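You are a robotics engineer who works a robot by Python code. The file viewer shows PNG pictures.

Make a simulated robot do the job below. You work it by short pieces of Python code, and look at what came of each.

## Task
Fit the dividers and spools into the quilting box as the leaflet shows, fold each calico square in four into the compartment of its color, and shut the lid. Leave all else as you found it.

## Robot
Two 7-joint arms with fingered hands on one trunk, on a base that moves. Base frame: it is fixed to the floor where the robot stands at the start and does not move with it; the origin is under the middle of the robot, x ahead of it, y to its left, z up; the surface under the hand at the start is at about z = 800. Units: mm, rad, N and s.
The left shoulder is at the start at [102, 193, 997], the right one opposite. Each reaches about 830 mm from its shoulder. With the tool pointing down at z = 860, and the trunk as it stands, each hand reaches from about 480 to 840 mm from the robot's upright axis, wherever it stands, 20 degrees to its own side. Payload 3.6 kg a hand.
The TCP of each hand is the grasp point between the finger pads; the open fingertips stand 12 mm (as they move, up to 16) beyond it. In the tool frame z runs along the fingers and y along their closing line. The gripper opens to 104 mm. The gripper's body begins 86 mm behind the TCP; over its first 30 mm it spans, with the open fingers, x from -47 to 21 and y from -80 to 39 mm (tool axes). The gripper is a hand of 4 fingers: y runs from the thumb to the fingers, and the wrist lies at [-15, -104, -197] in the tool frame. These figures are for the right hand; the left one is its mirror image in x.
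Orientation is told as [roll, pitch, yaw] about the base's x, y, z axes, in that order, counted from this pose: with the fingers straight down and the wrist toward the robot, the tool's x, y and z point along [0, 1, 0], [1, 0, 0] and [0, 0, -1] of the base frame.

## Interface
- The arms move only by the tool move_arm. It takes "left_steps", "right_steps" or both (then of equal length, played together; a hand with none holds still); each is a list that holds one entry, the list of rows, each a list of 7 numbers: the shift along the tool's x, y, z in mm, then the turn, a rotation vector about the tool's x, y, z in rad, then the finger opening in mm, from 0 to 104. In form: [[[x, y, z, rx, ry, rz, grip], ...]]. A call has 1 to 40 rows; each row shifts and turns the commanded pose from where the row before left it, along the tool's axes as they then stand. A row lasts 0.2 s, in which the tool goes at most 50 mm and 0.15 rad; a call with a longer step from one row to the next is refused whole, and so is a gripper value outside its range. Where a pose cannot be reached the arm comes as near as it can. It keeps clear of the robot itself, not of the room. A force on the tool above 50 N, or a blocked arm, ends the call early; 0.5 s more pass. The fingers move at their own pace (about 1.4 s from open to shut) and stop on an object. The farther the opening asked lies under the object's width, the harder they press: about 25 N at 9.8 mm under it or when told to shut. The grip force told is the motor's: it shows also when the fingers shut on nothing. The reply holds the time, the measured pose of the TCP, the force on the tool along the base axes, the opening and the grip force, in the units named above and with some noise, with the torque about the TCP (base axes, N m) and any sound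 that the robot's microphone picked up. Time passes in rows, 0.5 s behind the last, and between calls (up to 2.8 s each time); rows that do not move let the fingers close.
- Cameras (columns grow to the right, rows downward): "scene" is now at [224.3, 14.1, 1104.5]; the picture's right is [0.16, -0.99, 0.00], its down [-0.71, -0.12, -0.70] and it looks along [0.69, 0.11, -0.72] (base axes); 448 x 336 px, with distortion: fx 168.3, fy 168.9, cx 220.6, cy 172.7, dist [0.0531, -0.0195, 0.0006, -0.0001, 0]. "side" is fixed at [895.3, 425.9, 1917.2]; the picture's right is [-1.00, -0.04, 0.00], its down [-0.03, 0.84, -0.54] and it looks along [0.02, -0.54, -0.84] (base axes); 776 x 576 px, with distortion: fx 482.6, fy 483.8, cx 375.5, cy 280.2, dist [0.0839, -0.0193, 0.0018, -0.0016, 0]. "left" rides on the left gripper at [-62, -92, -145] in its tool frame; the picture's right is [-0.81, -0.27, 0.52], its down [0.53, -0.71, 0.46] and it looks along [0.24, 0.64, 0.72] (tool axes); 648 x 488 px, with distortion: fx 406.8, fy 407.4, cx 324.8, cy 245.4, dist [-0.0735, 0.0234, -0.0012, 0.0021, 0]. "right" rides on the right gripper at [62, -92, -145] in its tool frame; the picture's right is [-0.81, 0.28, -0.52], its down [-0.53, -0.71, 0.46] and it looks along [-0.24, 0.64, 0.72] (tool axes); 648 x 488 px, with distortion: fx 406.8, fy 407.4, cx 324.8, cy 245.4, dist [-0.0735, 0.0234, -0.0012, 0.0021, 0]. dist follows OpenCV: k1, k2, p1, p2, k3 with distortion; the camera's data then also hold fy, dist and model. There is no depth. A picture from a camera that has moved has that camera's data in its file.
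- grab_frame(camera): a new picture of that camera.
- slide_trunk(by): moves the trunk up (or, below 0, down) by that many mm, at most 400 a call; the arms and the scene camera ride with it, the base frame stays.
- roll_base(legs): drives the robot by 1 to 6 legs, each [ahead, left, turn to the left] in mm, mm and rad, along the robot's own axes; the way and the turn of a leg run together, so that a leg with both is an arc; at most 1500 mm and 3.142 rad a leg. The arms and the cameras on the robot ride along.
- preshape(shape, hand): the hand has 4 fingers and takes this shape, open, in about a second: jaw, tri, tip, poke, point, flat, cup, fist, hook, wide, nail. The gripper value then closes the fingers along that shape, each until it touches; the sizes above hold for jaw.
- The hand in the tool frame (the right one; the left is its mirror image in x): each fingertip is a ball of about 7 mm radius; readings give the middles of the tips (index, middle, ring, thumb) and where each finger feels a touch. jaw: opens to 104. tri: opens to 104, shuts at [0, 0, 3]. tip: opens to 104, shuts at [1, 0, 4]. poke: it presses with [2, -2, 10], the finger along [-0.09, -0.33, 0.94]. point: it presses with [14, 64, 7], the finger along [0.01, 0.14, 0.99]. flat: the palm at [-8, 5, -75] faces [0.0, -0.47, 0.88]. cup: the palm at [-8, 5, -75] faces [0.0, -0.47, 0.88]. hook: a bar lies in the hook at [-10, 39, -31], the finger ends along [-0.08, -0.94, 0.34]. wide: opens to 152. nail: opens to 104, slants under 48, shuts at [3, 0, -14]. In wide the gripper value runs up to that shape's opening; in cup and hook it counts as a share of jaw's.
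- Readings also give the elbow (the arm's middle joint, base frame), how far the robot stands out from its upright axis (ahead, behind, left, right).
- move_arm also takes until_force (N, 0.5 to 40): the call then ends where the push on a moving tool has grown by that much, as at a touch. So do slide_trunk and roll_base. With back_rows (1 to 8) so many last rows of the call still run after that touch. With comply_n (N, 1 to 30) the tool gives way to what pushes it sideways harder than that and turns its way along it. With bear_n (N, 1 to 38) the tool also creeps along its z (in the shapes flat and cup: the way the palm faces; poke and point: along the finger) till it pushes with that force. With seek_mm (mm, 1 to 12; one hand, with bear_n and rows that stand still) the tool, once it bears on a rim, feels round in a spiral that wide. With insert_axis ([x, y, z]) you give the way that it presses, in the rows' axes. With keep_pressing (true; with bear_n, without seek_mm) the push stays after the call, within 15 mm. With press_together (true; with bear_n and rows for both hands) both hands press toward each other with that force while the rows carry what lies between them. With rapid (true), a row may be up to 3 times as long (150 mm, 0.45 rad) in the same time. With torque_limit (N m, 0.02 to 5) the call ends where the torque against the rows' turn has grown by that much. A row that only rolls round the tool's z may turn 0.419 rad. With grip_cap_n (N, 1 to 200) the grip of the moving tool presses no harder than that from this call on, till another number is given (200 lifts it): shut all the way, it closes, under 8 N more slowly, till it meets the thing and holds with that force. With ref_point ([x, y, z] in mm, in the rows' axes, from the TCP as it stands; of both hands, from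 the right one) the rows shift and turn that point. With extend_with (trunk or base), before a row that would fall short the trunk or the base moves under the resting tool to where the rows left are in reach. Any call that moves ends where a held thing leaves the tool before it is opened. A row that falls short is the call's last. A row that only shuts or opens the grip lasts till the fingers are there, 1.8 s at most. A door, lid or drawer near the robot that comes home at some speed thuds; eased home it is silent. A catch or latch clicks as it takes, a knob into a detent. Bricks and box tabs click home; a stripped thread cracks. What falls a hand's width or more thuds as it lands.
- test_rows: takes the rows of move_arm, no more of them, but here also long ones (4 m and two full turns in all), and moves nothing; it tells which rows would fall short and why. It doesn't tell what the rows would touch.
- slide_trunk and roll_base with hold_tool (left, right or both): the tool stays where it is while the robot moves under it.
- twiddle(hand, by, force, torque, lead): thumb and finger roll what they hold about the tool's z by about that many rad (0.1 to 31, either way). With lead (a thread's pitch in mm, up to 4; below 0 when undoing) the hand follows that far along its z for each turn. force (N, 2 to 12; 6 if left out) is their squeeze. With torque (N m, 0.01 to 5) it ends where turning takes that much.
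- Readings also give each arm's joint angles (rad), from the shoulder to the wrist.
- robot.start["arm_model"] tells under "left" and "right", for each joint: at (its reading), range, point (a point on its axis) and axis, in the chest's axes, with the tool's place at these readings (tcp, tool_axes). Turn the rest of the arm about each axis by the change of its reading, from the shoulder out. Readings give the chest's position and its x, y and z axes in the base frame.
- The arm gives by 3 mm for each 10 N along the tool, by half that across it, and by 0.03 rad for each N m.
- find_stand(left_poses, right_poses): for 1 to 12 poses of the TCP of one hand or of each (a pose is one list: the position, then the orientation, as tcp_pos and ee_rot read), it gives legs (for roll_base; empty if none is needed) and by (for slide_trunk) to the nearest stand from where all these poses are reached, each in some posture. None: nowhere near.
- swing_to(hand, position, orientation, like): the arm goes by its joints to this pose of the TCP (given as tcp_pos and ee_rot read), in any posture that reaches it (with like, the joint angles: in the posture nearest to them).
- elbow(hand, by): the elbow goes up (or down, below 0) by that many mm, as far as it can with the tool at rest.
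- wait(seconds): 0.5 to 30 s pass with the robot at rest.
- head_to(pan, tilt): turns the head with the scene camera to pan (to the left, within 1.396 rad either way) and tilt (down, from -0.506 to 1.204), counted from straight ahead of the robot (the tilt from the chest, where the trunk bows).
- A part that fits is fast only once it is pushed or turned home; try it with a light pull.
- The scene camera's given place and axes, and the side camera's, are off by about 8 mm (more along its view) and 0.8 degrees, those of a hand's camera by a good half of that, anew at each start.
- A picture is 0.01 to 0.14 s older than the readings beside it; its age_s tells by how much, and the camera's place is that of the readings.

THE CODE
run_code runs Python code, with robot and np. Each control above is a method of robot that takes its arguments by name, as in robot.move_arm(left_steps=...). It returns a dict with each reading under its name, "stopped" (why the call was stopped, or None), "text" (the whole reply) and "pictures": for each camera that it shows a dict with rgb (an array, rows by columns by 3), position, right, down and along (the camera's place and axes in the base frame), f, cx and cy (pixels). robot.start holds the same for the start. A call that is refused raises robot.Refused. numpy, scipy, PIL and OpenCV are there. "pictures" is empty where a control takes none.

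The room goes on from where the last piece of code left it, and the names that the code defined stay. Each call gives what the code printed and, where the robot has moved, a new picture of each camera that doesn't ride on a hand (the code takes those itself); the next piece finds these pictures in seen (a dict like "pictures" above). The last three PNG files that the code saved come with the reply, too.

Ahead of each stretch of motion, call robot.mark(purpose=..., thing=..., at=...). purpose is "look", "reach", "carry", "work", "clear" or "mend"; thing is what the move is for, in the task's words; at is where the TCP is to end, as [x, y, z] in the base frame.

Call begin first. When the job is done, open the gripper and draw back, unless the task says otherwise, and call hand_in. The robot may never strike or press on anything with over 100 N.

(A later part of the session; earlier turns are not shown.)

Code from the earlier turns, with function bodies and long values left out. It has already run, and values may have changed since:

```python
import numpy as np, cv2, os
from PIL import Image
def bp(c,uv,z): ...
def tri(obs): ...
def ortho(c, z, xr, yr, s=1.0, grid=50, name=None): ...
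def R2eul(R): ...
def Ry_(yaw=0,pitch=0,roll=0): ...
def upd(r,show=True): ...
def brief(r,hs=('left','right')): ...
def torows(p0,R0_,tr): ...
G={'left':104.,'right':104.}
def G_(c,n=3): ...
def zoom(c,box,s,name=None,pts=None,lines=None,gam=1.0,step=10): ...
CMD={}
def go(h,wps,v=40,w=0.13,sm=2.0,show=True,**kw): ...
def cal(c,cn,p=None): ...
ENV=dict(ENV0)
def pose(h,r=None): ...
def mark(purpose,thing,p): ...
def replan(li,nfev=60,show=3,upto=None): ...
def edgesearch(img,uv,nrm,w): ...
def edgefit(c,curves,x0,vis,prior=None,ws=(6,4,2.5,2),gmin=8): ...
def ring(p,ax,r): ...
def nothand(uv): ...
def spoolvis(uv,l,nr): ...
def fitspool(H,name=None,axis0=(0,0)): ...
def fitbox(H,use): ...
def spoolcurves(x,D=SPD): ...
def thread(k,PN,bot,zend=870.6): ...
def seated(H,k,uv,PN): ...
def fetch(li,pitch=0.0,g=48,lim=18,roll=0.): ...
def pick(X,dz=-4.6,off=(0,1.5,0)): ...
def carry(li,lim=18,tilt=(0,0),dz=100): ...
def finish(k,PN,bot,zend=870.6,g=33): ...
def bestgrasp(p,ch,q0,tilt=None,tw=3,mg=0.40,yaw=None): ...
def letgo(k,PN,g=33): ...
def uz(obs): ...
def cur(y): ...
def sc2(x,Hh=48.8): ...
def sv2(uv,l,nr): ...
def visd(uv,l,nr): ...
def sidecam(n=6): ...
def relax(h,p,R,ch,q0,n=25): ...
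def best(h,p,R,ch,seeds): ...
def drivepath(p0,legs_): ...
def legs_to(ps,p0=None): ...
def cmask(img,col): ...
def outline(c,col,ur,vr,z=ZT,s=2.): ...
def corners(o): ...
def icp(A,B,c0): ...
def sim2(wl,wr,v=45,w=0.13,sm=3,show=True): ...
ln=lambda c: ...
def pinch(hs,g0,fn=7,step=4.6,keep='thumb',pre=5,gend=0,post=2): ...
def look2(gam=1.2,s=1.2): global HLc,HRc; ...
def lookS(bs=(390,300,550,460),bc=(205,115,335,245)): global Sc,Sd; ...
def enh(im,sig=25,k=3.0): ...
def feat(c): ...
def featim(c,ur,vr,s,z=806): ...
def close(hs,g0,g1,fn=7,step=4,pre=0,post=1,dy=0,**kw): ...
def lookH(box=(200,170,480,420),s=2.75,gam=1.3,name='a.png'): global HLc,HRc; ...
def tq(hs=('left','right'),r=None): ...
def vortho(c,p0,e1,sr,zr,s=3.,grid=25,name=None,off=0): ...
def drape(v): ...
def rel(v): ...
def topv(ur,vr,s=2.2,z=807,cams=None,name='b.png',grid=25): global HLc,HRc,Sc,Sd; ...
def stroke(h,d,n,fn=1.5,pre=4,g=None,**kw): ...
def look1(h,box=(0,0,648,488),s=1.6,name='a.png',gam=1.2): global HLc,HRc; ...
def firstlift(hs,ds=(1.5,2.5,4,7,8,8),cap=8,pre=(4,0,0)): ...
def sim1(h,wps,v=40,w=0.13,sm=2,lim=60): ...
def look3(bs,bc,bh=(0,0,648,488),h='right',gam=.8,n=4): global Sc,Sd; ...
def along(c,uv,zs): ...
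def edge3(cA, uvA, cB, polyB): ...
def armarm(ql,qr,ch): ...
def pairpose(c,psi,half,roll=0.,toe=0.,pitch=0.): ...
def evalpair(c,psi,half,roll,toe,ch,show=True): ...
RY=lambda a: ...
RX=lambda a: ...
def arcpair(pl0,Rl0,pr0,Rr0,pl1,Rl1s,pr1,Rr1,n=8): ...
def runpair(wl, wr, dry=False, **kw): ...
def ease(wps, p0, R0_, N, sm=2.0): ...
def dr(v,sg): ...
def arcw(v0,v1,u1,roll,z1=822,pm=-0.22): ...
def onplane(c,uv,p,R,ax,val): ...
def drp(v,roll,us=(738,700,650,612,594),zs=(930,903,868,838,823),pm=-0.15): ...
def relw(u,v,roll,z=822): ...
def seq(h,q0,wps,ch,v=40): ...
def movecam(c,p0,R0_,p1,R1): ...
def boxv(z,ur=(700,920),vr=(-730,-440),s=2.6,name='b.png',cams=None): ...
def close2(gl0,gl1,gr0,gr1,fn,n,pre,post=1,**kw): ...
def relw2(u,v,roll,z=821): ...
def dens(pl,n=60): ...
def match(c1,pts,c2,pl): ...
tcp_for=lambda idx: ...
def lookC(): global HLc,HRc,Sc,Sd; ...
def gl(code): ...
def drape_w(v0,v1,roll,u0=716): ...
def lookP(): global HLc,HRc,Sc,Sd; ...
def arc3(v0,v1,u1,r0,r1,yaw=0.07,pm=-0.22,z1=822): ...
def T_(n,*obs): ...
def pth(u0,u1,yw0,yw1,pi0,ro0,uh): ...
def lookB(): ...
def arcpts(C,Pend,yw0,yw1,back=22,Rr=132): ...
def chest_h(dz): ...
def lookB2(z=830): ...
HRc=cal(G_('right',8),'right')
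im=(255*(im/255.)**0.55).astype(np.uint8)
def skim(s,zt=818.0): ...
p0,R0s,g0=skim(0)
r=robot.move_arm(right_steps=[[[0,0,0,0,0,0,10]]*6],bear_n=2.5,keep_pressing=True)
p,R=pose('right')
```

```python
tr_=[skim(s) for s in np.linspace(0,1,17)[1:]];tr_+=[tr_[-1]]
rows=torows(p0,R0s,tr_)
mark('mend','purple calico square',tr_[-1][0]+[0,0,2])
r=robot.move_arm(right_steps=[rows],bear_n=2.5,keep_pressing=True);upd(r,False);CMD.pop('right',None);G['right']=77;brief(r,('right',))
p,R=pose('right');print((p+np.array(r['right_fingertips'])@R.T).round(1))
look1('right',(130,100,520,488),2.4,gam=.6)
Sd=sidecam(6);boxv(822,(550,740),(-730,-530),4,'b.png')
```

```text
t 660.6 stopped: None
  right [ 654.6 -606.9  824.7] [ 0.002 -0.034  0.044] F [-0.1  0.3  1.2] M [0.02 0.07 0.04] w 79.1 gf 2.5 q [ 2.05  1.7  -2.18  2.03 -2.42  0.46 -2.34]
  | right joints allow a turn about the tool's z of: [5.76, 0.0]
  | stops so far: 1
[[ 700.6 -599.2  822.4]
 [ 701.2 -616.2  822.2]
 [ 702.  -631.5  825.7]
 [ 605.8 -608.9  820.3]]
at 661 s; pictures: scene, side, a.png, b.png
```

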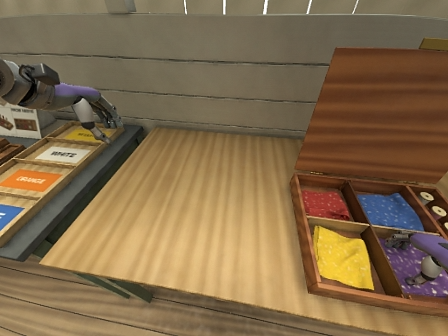

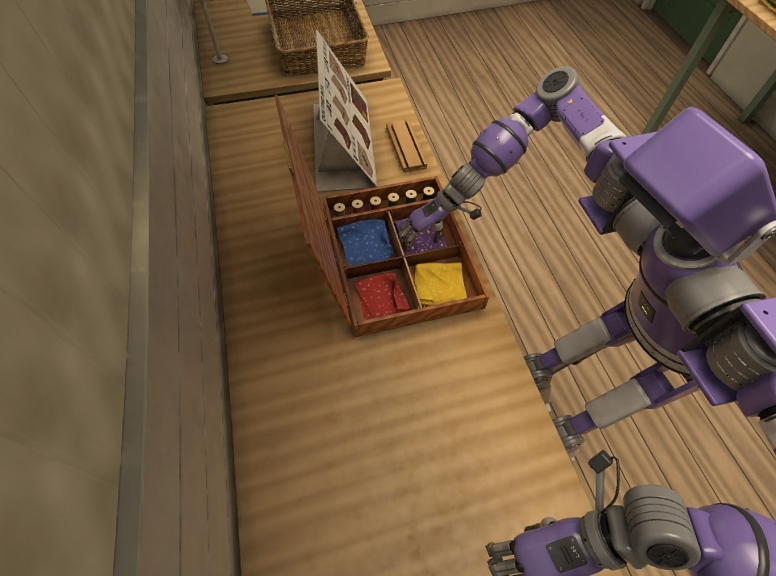

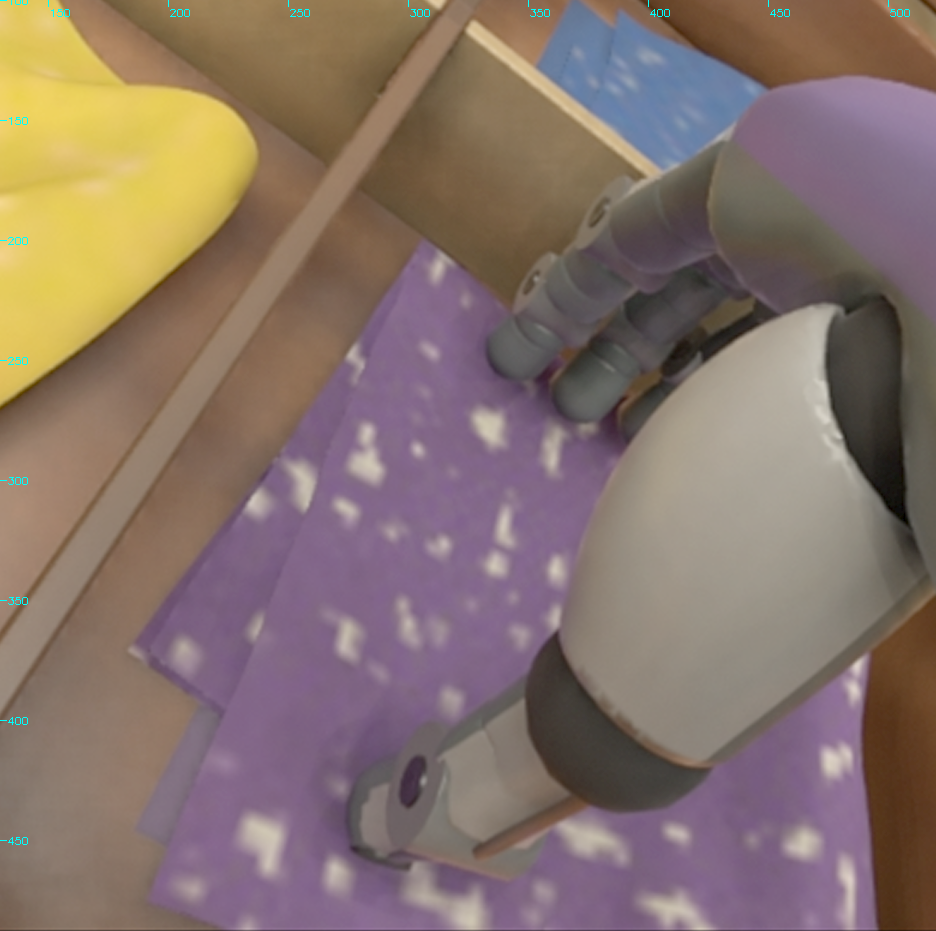

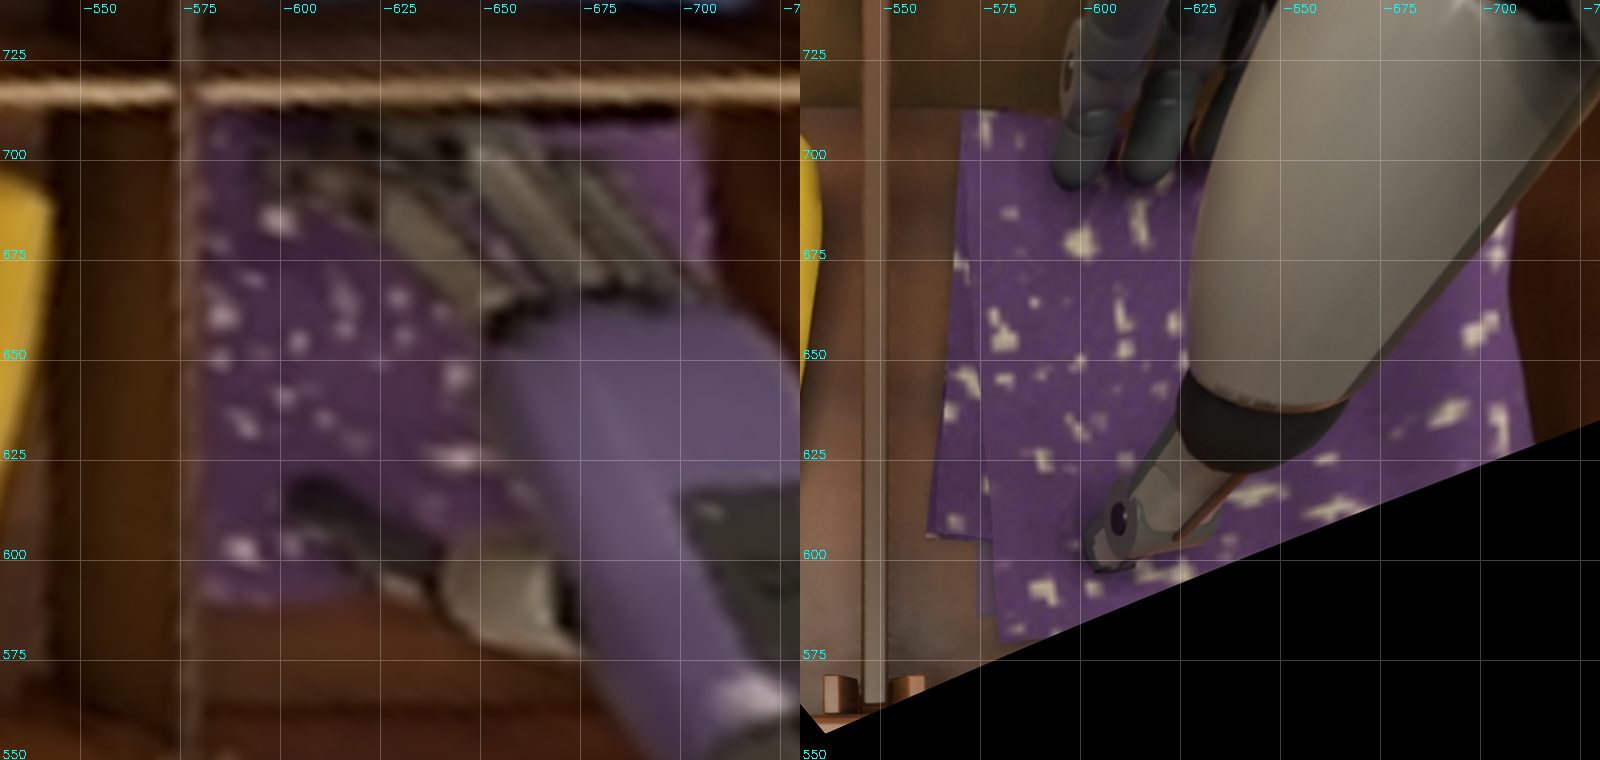

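```python
mark('clear','purple calico square',(668,-580,915))
r=go('right',[((653,-607,845),None,74,12),((656,-603,885),None,50,20),((672,-575,920),Ry_(0.03,0.0),30,22)],sm=1.5)
Sd=sidecam(12);Sc=cal(G_('scene',10),'scene');HRc=cal(G_('right',5),'right')
zoom(HRc,(0,0,648,488),1.9,'a.png',step=50,gam=.65)
boxv(822,(545,905),(-730,-370),2.2,'b.png',cams=(Sd,Sc))
```

```text
t 663.2 stopped: None
  right [ 671.5 -574.1  918.7] [-0.005 -0.008  0.029] F [-0.3 -0.4 -1.2] M [ 0.05 -0.02 -0.01] w 35.1 gf 0.8 q [ 2.07  1.73 -1.86  2.21 -2.12  0.82 -2.48]
  | right joints allow a turn about the tool's z of: [5.76, -0.175]
  | stops so far: 1
at 663 s; pictures: scene, side, a.png, b.png
```

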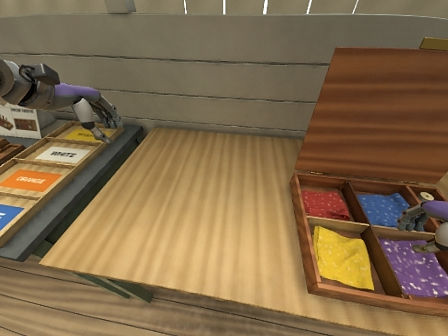

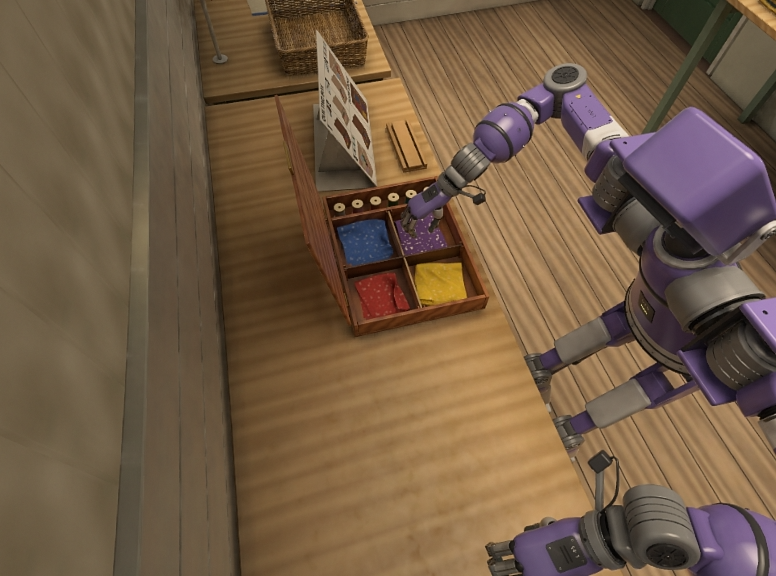

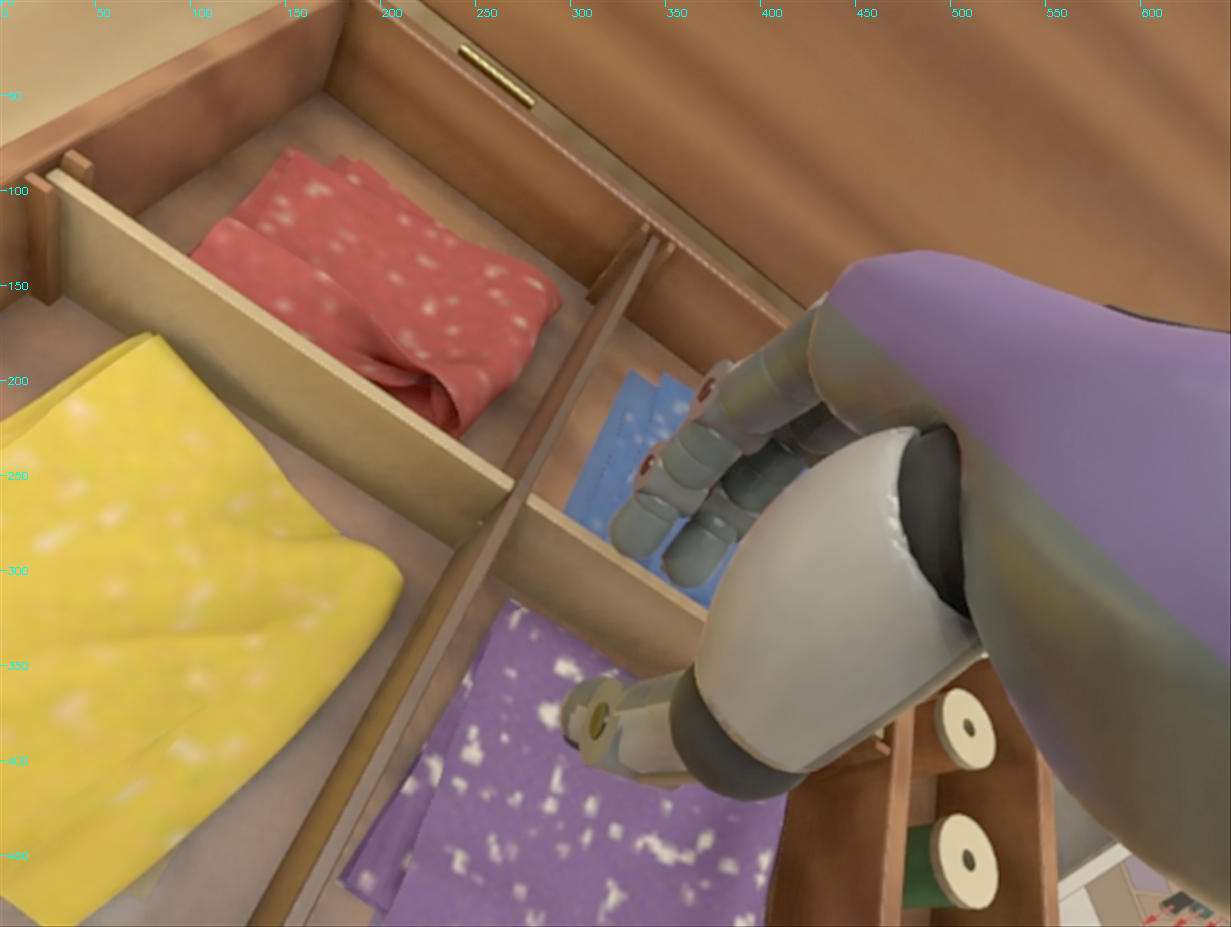

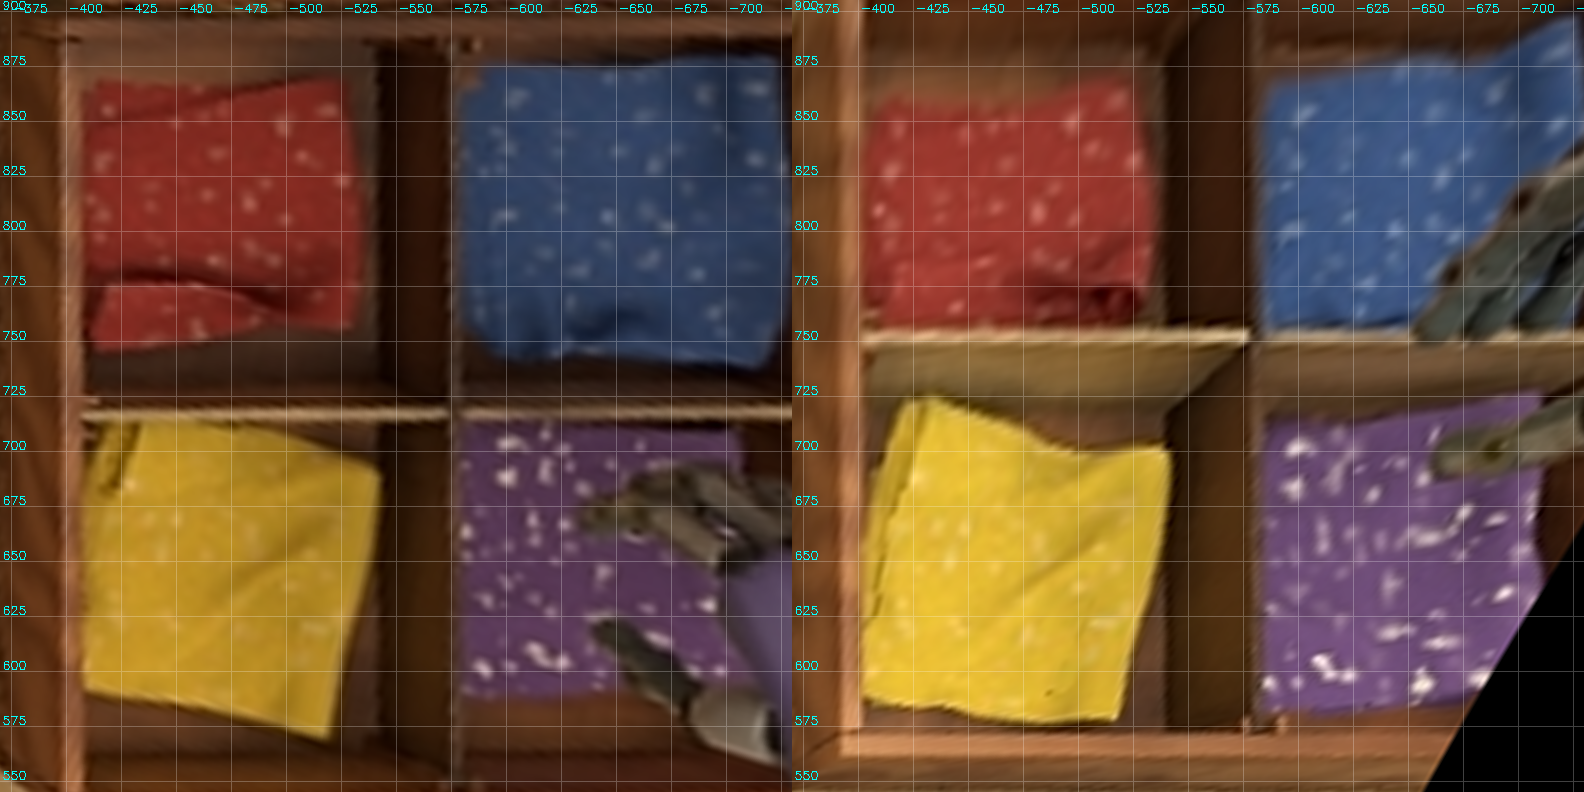

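```python
def skim2(s,zt=820.0,uf=816,v=-437):
    g_=10+58*s;d=g_+16;th=np.arcsin((4.0-2.5*s)/d);R_=Ry_(0.0,th,0)
    tip=np.array([uf+15*s,v,zt]);return (tip-R_@np.array([0,d/2,4]),R_,g_)
p0,R0s,g0=skim2(0);print(p0,R2eul(R0s),skim2(1)[0])
w_=[((770,-470,915),Ry_(0,0.1),14,34),(p0+[0,0,45],R0s,10,16)]
Q=sim1('right',w_+[(p0,R0s,10,10),skim2(1)+(5,)],lim=40)
mark('mend','red calico square',p0)
r=go('right',w_,sm=2)
Sd=sidecam(6);HRc=cal(G_('right',5),'right')
zoom(HRc,(130,130,520,488),2.4,'a.png',step=50,gam=.65)
boxv(828,(720,900),(-550,-375),4.2,'b.png')
```

```text
[ 803.77  -437.     825.952] [0.    0.154 0.   ] [ 789.078 -437.     824.749]
right 18 rows {'box': (-17, 14, 1), 'marg': 0.32} err 0.0 [ 1.85  1.03 -1.88  1.87 -2.48  0.86 -1.87] arm-arm 269 | every row is in reach
t 666.0 stopped: None
  right [ 804.  -436.7  871.2] [0.    0.146 0.001] F [0.9 0.8 0.3] M [ 0.    0.   -0.02] w 11.3 gf 0.0 q [ 2.02  0.98 -1.89  1.78 -2.1   0.94 -2.11]
  | right joints allow a turn about the tool's z of: [2.443, -0.524]
  | stops so far: 1
at 666 s; pictures: scene, side, a.png, b.png
```

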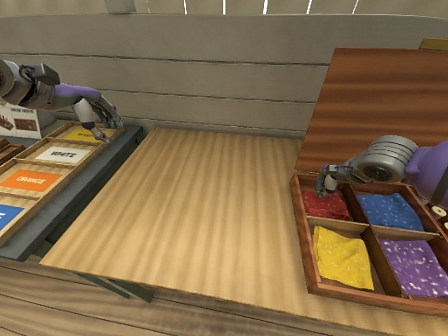

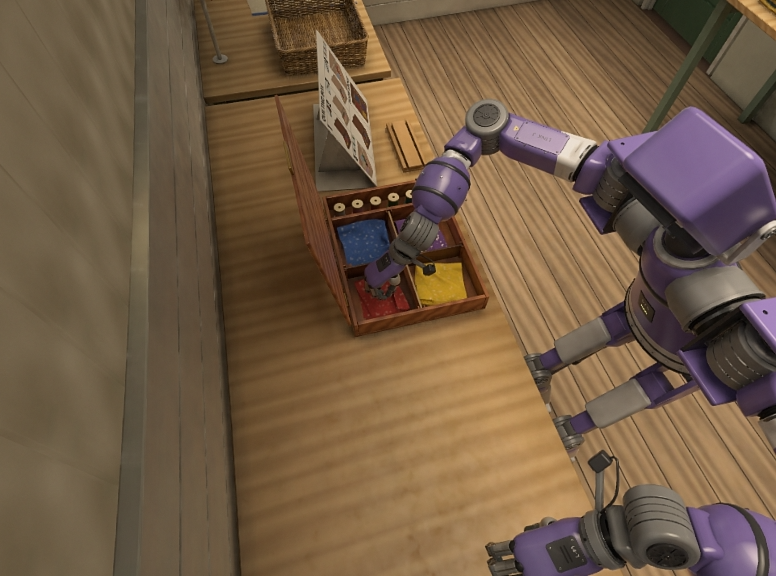

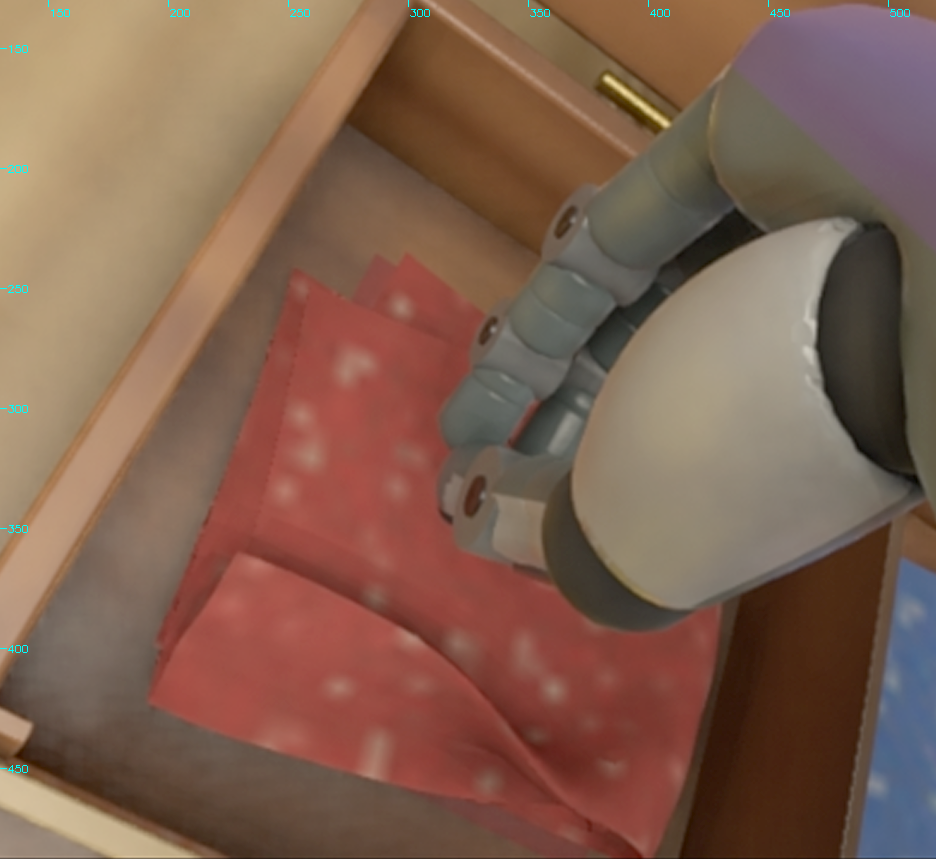

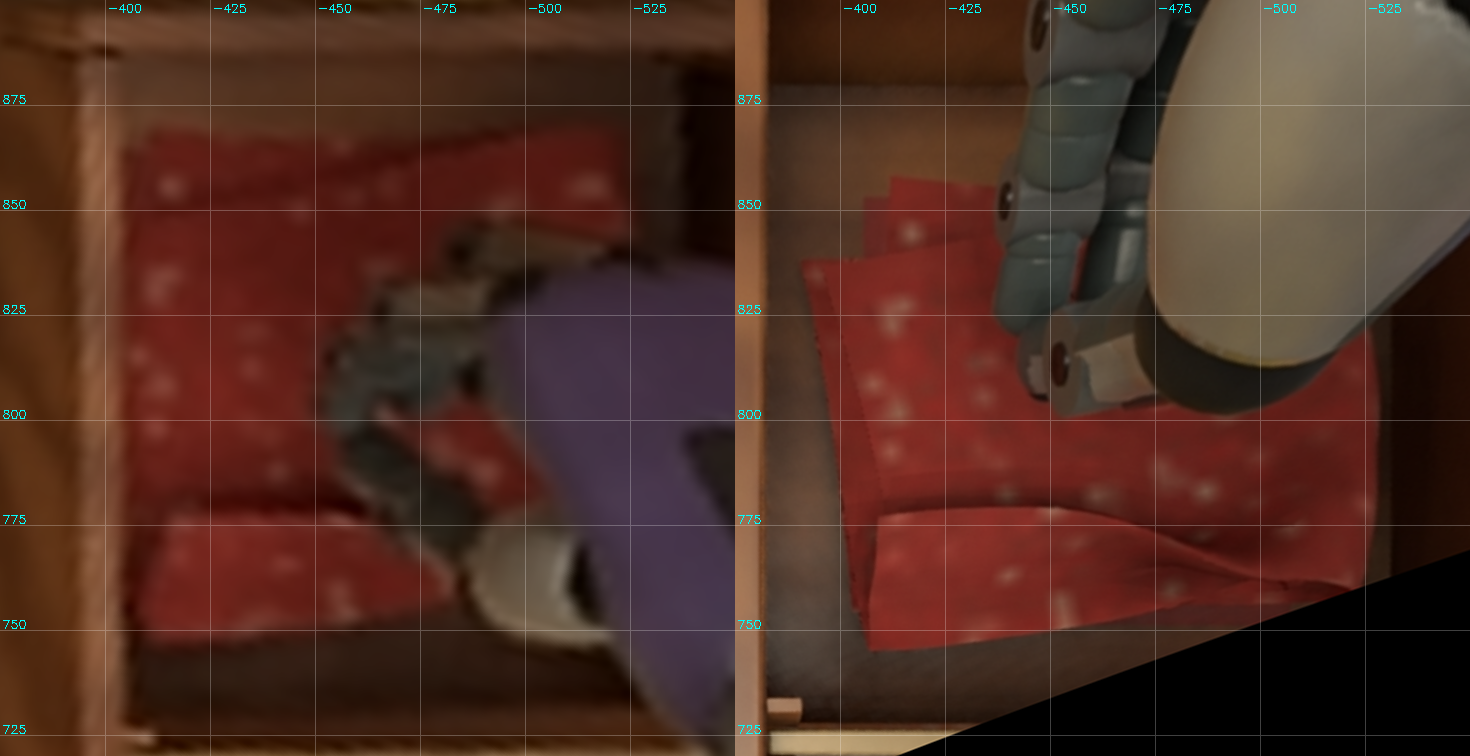

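```python
r=go('right',[(p0+[0.5,0,3.5],R0s,10,10)],sm=1.5)
tr_=[(p0,R0s,10.)]*5+[skim2(s) for s in np.linspace(0,1,15)[1:]];tr_+=[tr_[-1]]
rows=torows(p0,R0s,tr_)
mark('mend','red calico square',tr_[-1][0])
r=robot.move_arm(right_steps=[rows],bear_n=2.5,keep_pressing=True);upd(r,False);CMD.pop('right',None);G['right']=68;brief(r,('right',))
p,R=pose('right');print((p+np.array(r['right_fingertips'])@R.T).round(1))
Sd=sidecam(6);HRc=cal(G_('right',5),'right')
zoom(HRc,(130,130,520,488),2.4,'a.png',step=50,gam=.65)
boxv(820,(720,900),(-550,-375),4.2,'b.png')
```

```text
t 667.5 stopped: None
  right [ 804.7 -437.5  827.7] [ 0.001  0.15  -0.   ] F [ 0.8 -0.2 -0.2] M [-0.01 -0.01 -0.01] w 10.3 gf 0.1 q [ 1.92  0.94 -1.91  1.72 -2.18  0.87 -2.07]
  | right joints allow a turn about the tool's z of: [2.269, -0.349]
  | stops so far: 1
t 672.0 stopped: None
  right [ 790.4 -436.1  825. ] [-0.005  0.007  0.004] F [ 1.1 -0.3  2.8] M [-0.04 -0.14 -0.07] w 69.2 gf 0.1 q [ 1.85  1.03 -1.88  1.87 -2.49  0.86 -1.85]
  | right joints allow a turn about the tool's z of: [5.585, -0.524]
  | stops so far: 1
[[ 832.3 -429.6  820.5]
 [ 834.6 -447.3  820.4]
 [ 831.6 -463.   823.9]
 [ 748.7 -436.4  822.4]]
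at 672 s; pictures: scene, side, a.png, b.png
```

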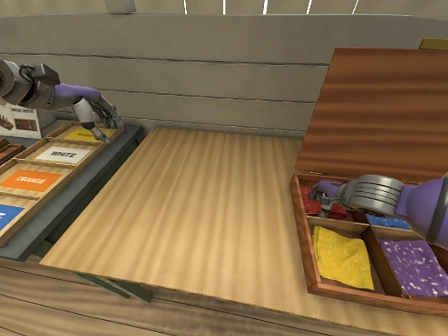

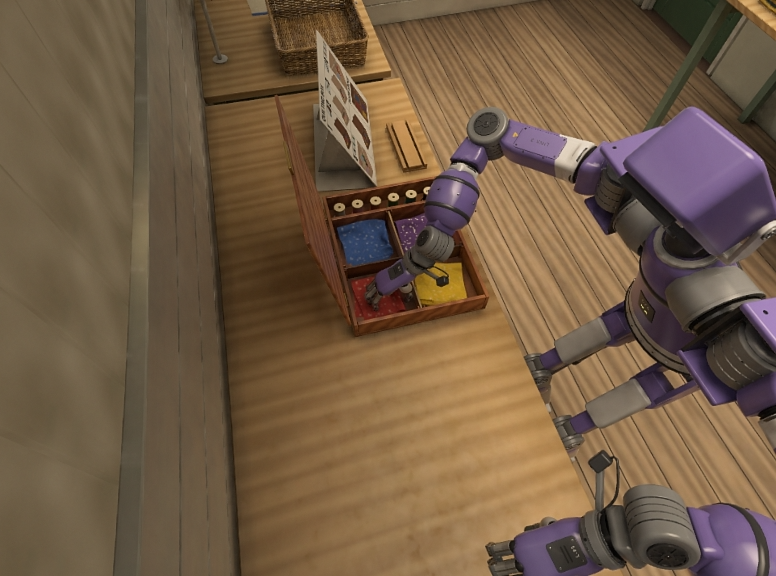

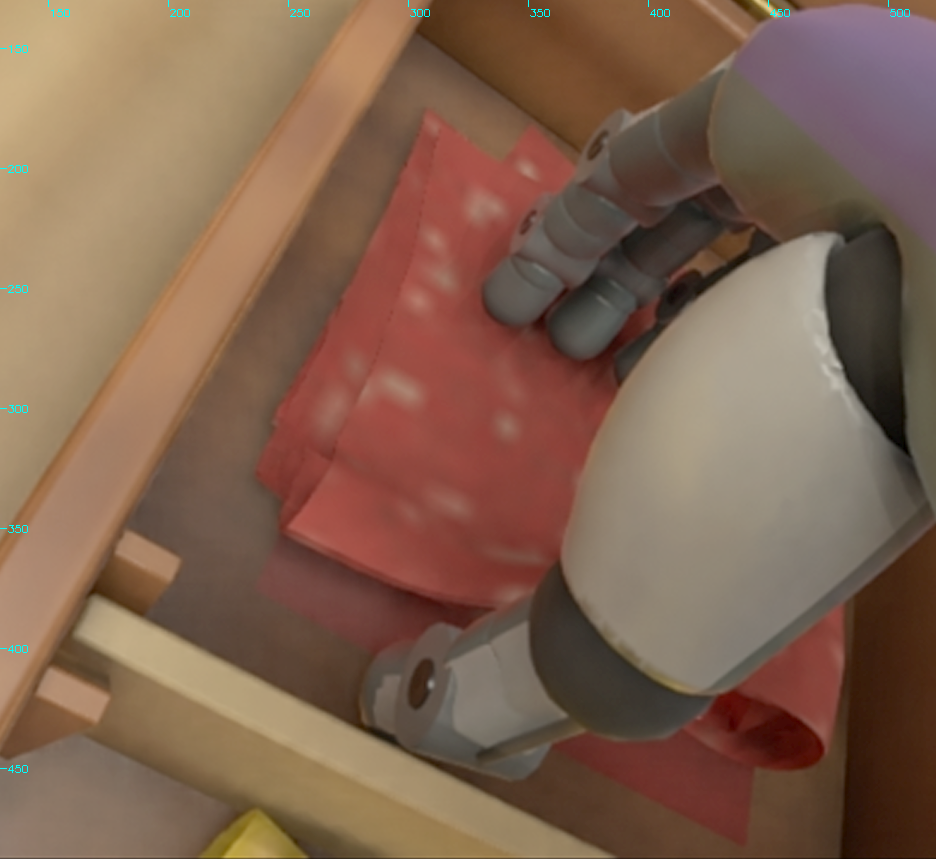

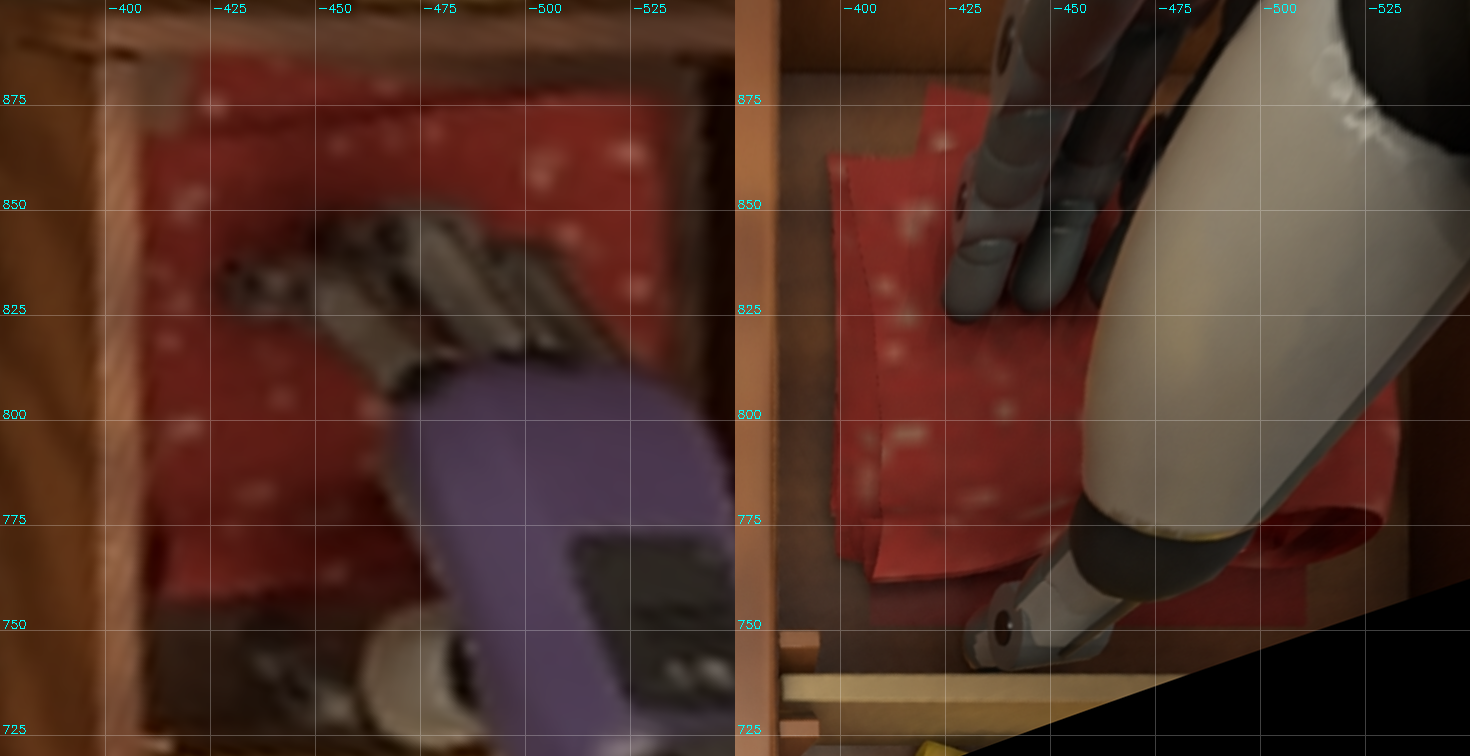

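```python
mark('clear','red calico square',(760,-450,925))
r=go('right',[((792,-437,845),None,66,12),((790,-440,885),None,56,20),((762,-450,925),Ry_(0,0.05),44,22)],sm=1.5)
Sd=sidecam(12);Sc=cal(G_('scene',10),'scene');HRc=cal(G_('right',6),'right')
zoom(HRc,(110,90,400,380),3.4,'a.png',step=20,gam=.75)
boxv(822,(720,900),(-550,-375),3.2,'b.png',cams=(Sd,HRc,Sc))
```

```text
t 674.2 stopped: None
  right [ 762.  -452.   924.1] [ 0.005  0.056 -0.003] F [ 0.5 -0.   0.1] M [0.01 0.01 0.02] w 44.0 gf 0.0 q [ 2.05  1.19 -1.8   2.07 -2.19  1.04 -2.05]
  | right joints allow a turn about the tool's z of: [5.411, -0.524]
  | stops so far: 1
at 674 s; pictures: scene, side, a.png, b.png
```

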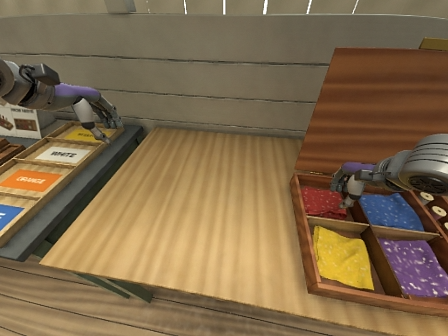

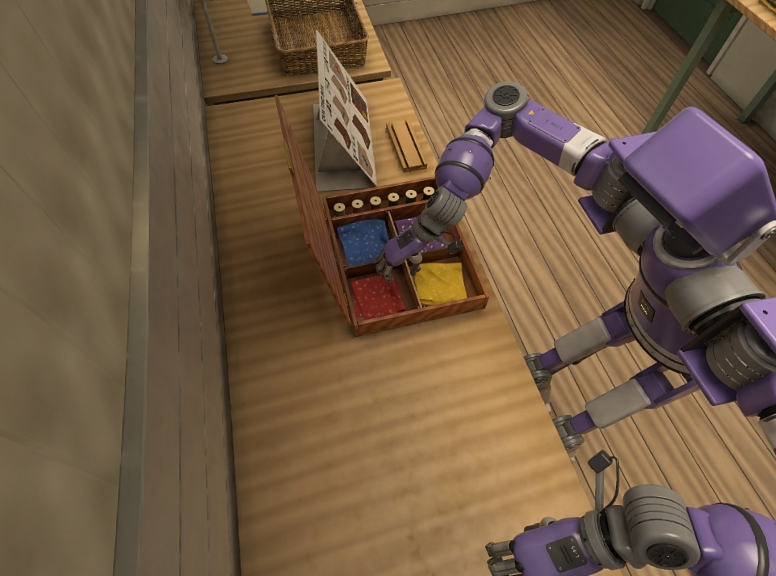

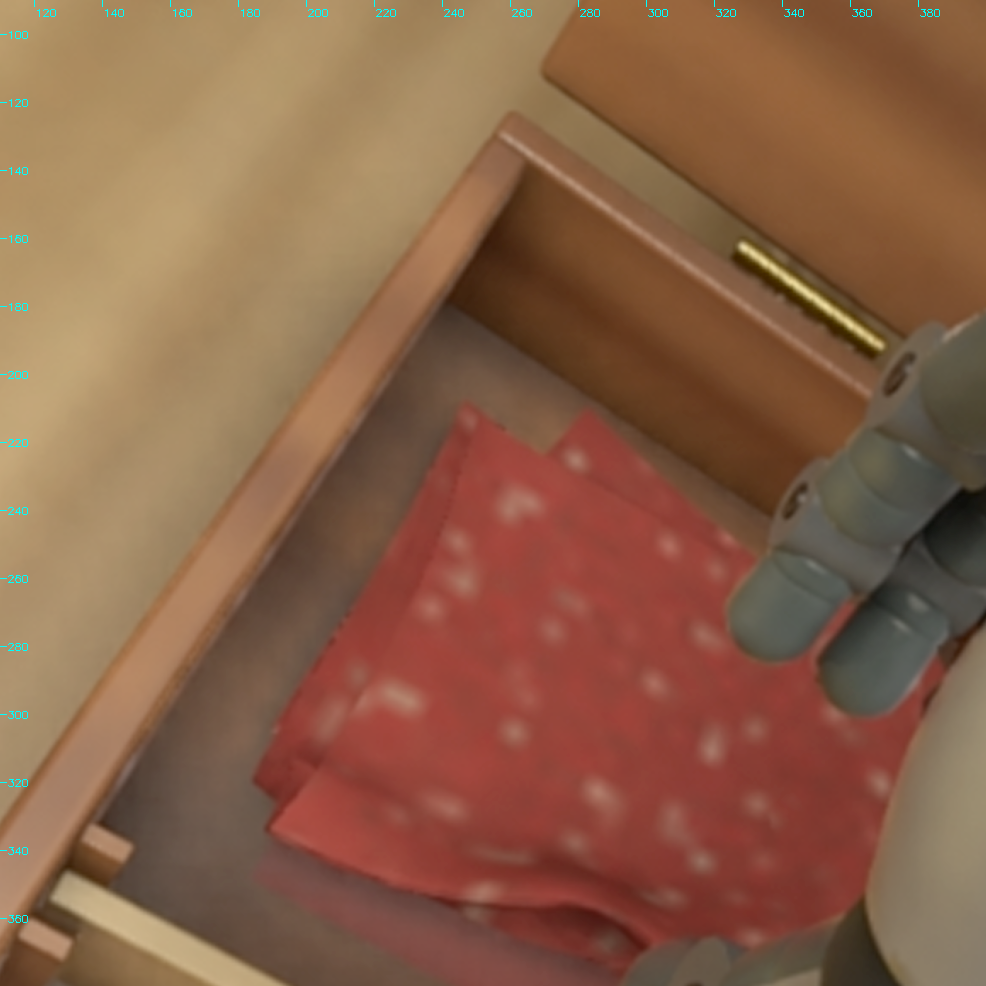

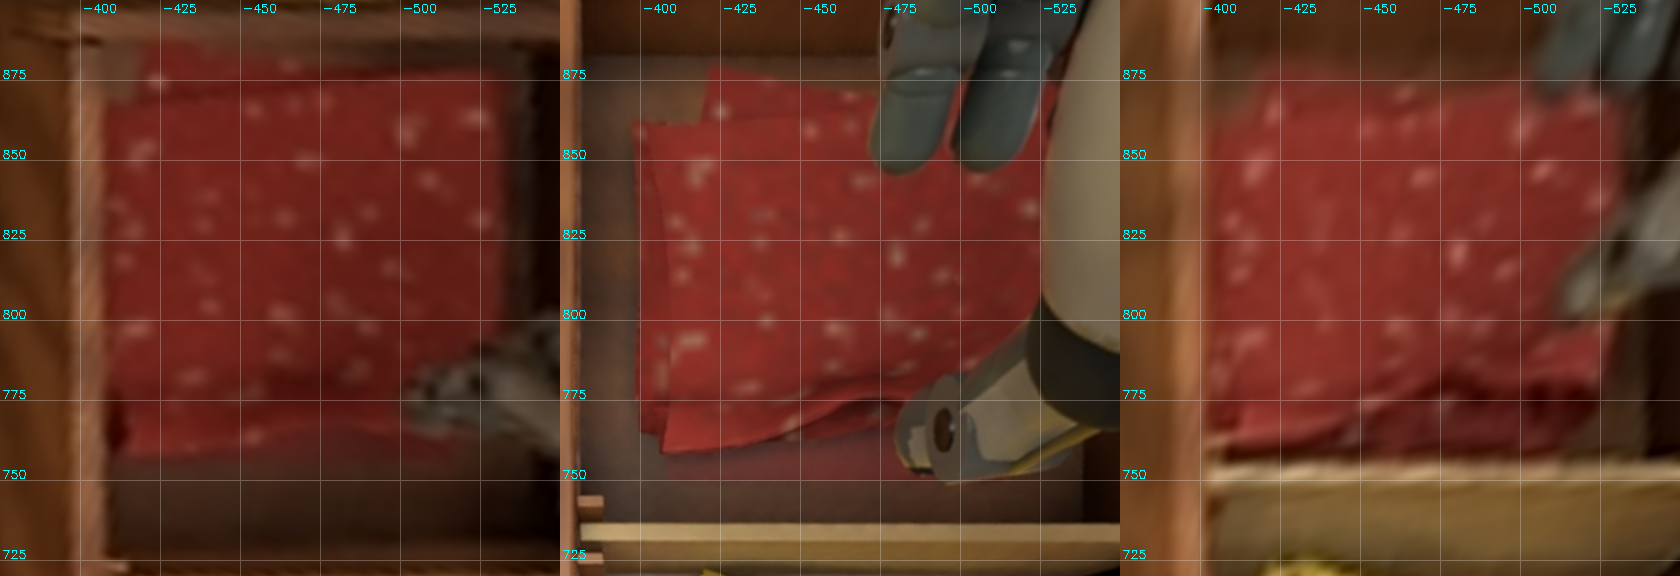

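```python
Sd=sidecam(16);Sc=cal(G_('scene',16),'scene')
a=zoom(Sd,(255,80,375,345),3.8,step=20,gam=.7);b=zoom(Sc,(280,20,448,200),5.6,step=20,gam=.7);n=min(len(a),len(b));Image.fromarray(np.concatenate([a[:n],b[:n]],1)).save('b.png')
zoom(Sd,(270,130,330,220),10,'a.png',gam=.6)
print(ENV);print(Sc['position'],Sd['position'])
```

```text
{'leaf': (array([  766.906, -1085.108,   935.5  ]), array([[-0.153, -0.988,  0.   ],
       [ 0.499, -0.077,  0.863],
       [-0.853,  0.132,  0.505]]), array([208.965, 150.053,   3.   ])), 'wedge': (array([  839.042, -1097.236,   913.   ]), array([[-0.156, -0.988,  0.   ],
       [-0.161,  0.025,  0.987],
       [-0.974,  0.154, -0.163]]), array([182.242, 108.45 ,   3.   ])), 'lid': (array([ 945.  , -591.43, 1045.  ]), array([[ 0.002, -1.   ,  0.   ],
       [ 0.174,  0.   ,  0.985],
       [-0.985, -0.002,  0.174]]), array([216.501, 175.668,   6.   ])), 'wall': (array([ 1308.5, -1000. ,  1250. ]), array([[1., 0., 0.],
       [0., 1., 0.],
       [0., 0., 1.]]), array([  91.5, 2000. , 1250. ])), 'table': (array([ 861., -535.,  788.]), array([[1., 0., 0.],
       [0., 1., 0.],
       [0., 0., 1.]]), array([356., 835.,  18.])), 'basket': (array([  772.5, -1695. ,   875. ]), array([[1., 0., 0.],
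       [0., 1., 0.],
       [0., 0., 1.]]), array([172.5, 255. ,  75. ])), 'table2': (array([  858.5, -1950. ,   800. ]), array([[1., 0., 0.],
       [0., 1., 0.],
       [0., 0., 1.]]), array([358.5, 550. ,  30. ])), 'box': (array([ 726.5, -591.5,  837. ]), array([[1., 0., 0.],
       [0., 1., 0.],
       [0., 0., 1.]]), array([174.5, 217.5,  31. ])), 'gap': (array([ 889.928, -851.919,  935.5  ]), array([[-0.17 , -0.985,  0.   ],
       [ 0.019, -0.003,  1.   ],
       [-0.985,  0.17 ,  0.019]]), array([ 44.142, 129.523,   3.   ]))}
[ 431.485 -184.39  1303.613] [ 969.878  176.378 1912.188]
at 674 s; pictures: b.png, a.png
```

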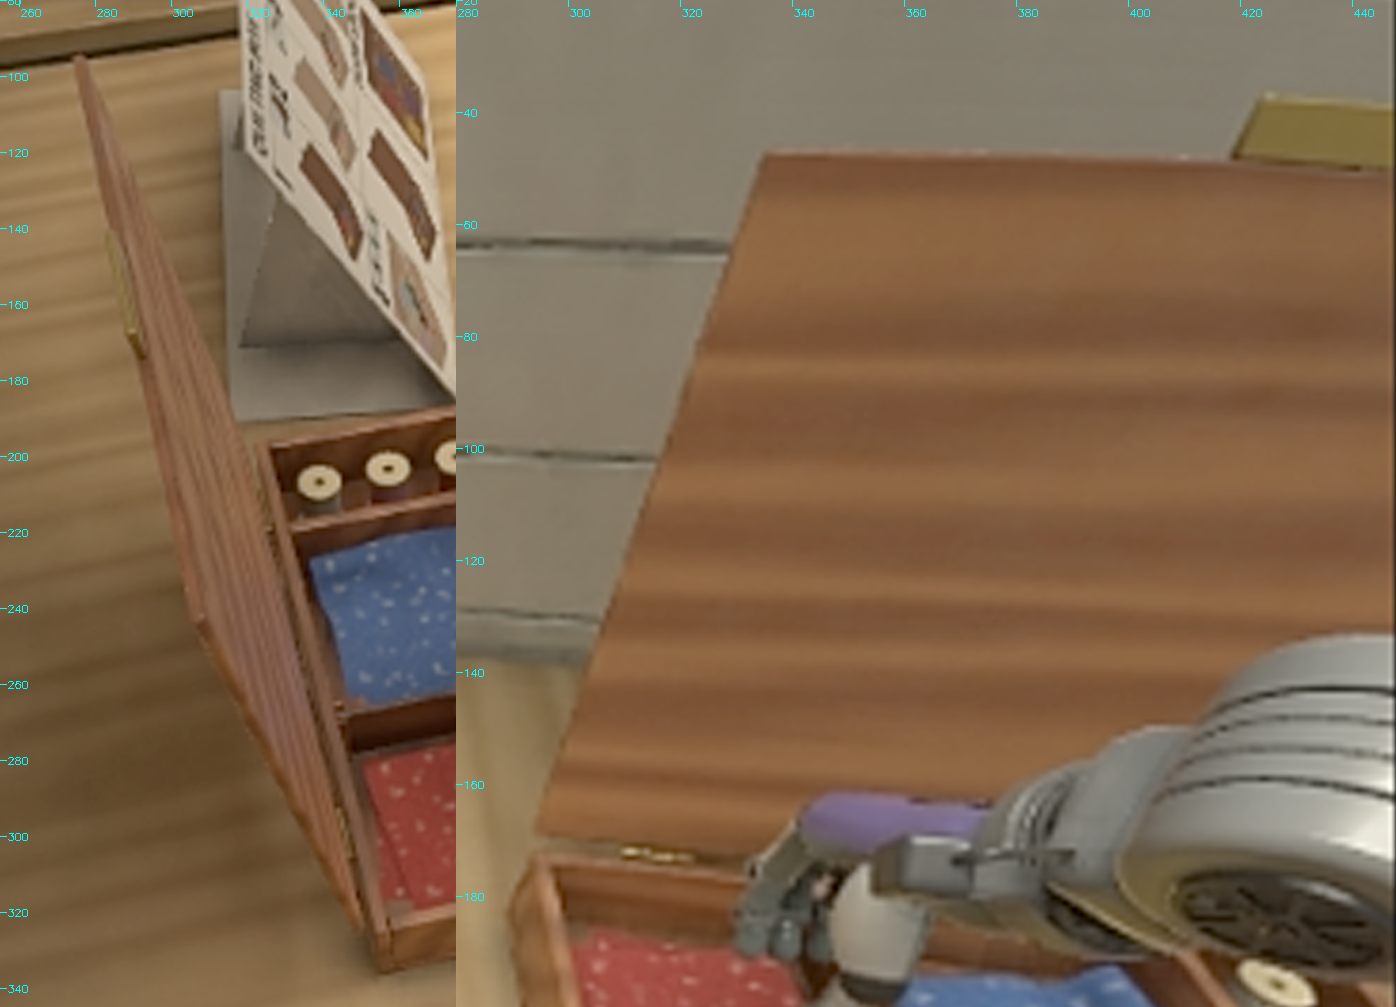

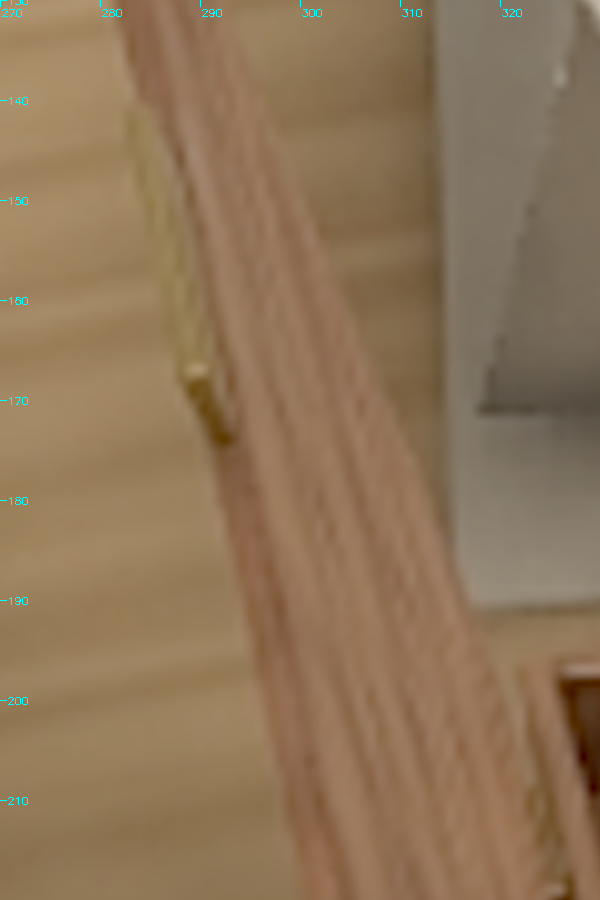

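```python
HRc=cal(G_('right',4),'right')
def T3(n,*obs):
    P,res=tri(list(obs));print(n,P.round(1),res);return P
T3('tab top-left',(Sc,(424,37)),(Sd,(290.3,167)))
T3('tab base-left',(Sc,(418.7,48.3)),(Sd,(293.3,174)))
T3('lid TL',(Sc,(335,47.3)),(Sd,(309,243.5)))
T3('lid BL',(Sc,(294,168.5)),(Sd,(350.5,326)),(HRc,(269,111)))
T3('lid BL',(Sd,(350.5,326)),(HRc,(269,111)))
T3('hinge L end',(Sc,(309.5,172)),(HRc,(327,162)))
T3('hinge L end',(Sd,(347.5,306)),(HRc,(327,162)))
T3('hinge R end',(Sd,(343,292)),(HRc,(370,192)))
T3('box BL corner',(Sd,(353.5,326)),(HRc,(260,123)))
for px in [(282.8,140.5),(275,95),(277.5,95)]:
    print(px,bp(Sd,[px],1240).round(0),bp(Sd,[px],1216).round(0))
a=zoom(Sd,(325,280,370,340),14,gam=.6);b=zoom(HRc,(240,60,420,240),4.67,step=20,gam=.7);n=min(len(a),len(b));Image.fromarray(np.concatenate([a[:n],b[:n]],1)).save('a.png')
```

```text
tab top-left [ 972.5 -547.2 1238.7] [0.7 0.7]
tab base-left [ 969.6 -548.6 1218.1] [0.7 0.7]
lid TL [ 967.3 -371.4 1216.2] [0.5 0.5]
lid BL [ 908.7 -372.3  872.3] [1.8 1.1 1.3]
lid BL [ 908.5 -372.5  870.6] [0.4 0.4]
hinge L end [ 909.8 -428.6  863.3] [0.8 0.8]
hinge L end [ 903.8 -428.5  868.5] [1.1 1.1]
hinge R end [ 906.5 -470.4  867.4] [2.4 2.4]
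box BL corner [ 900.5 -372.8  864.4] [0.8 0.8]
(282.8, 140.5) [[ 976. -625. 1240.]] [[ 976. -653. 1216.]]
(275, 95) [[ 973. -772. 1240.]] [[ 973. -806. 1216.]]
(277.5, 95) [[ 967. -770. 1240.]] [[ 967. -804. 1216.]]
at 674 s; pictures: a.png
```

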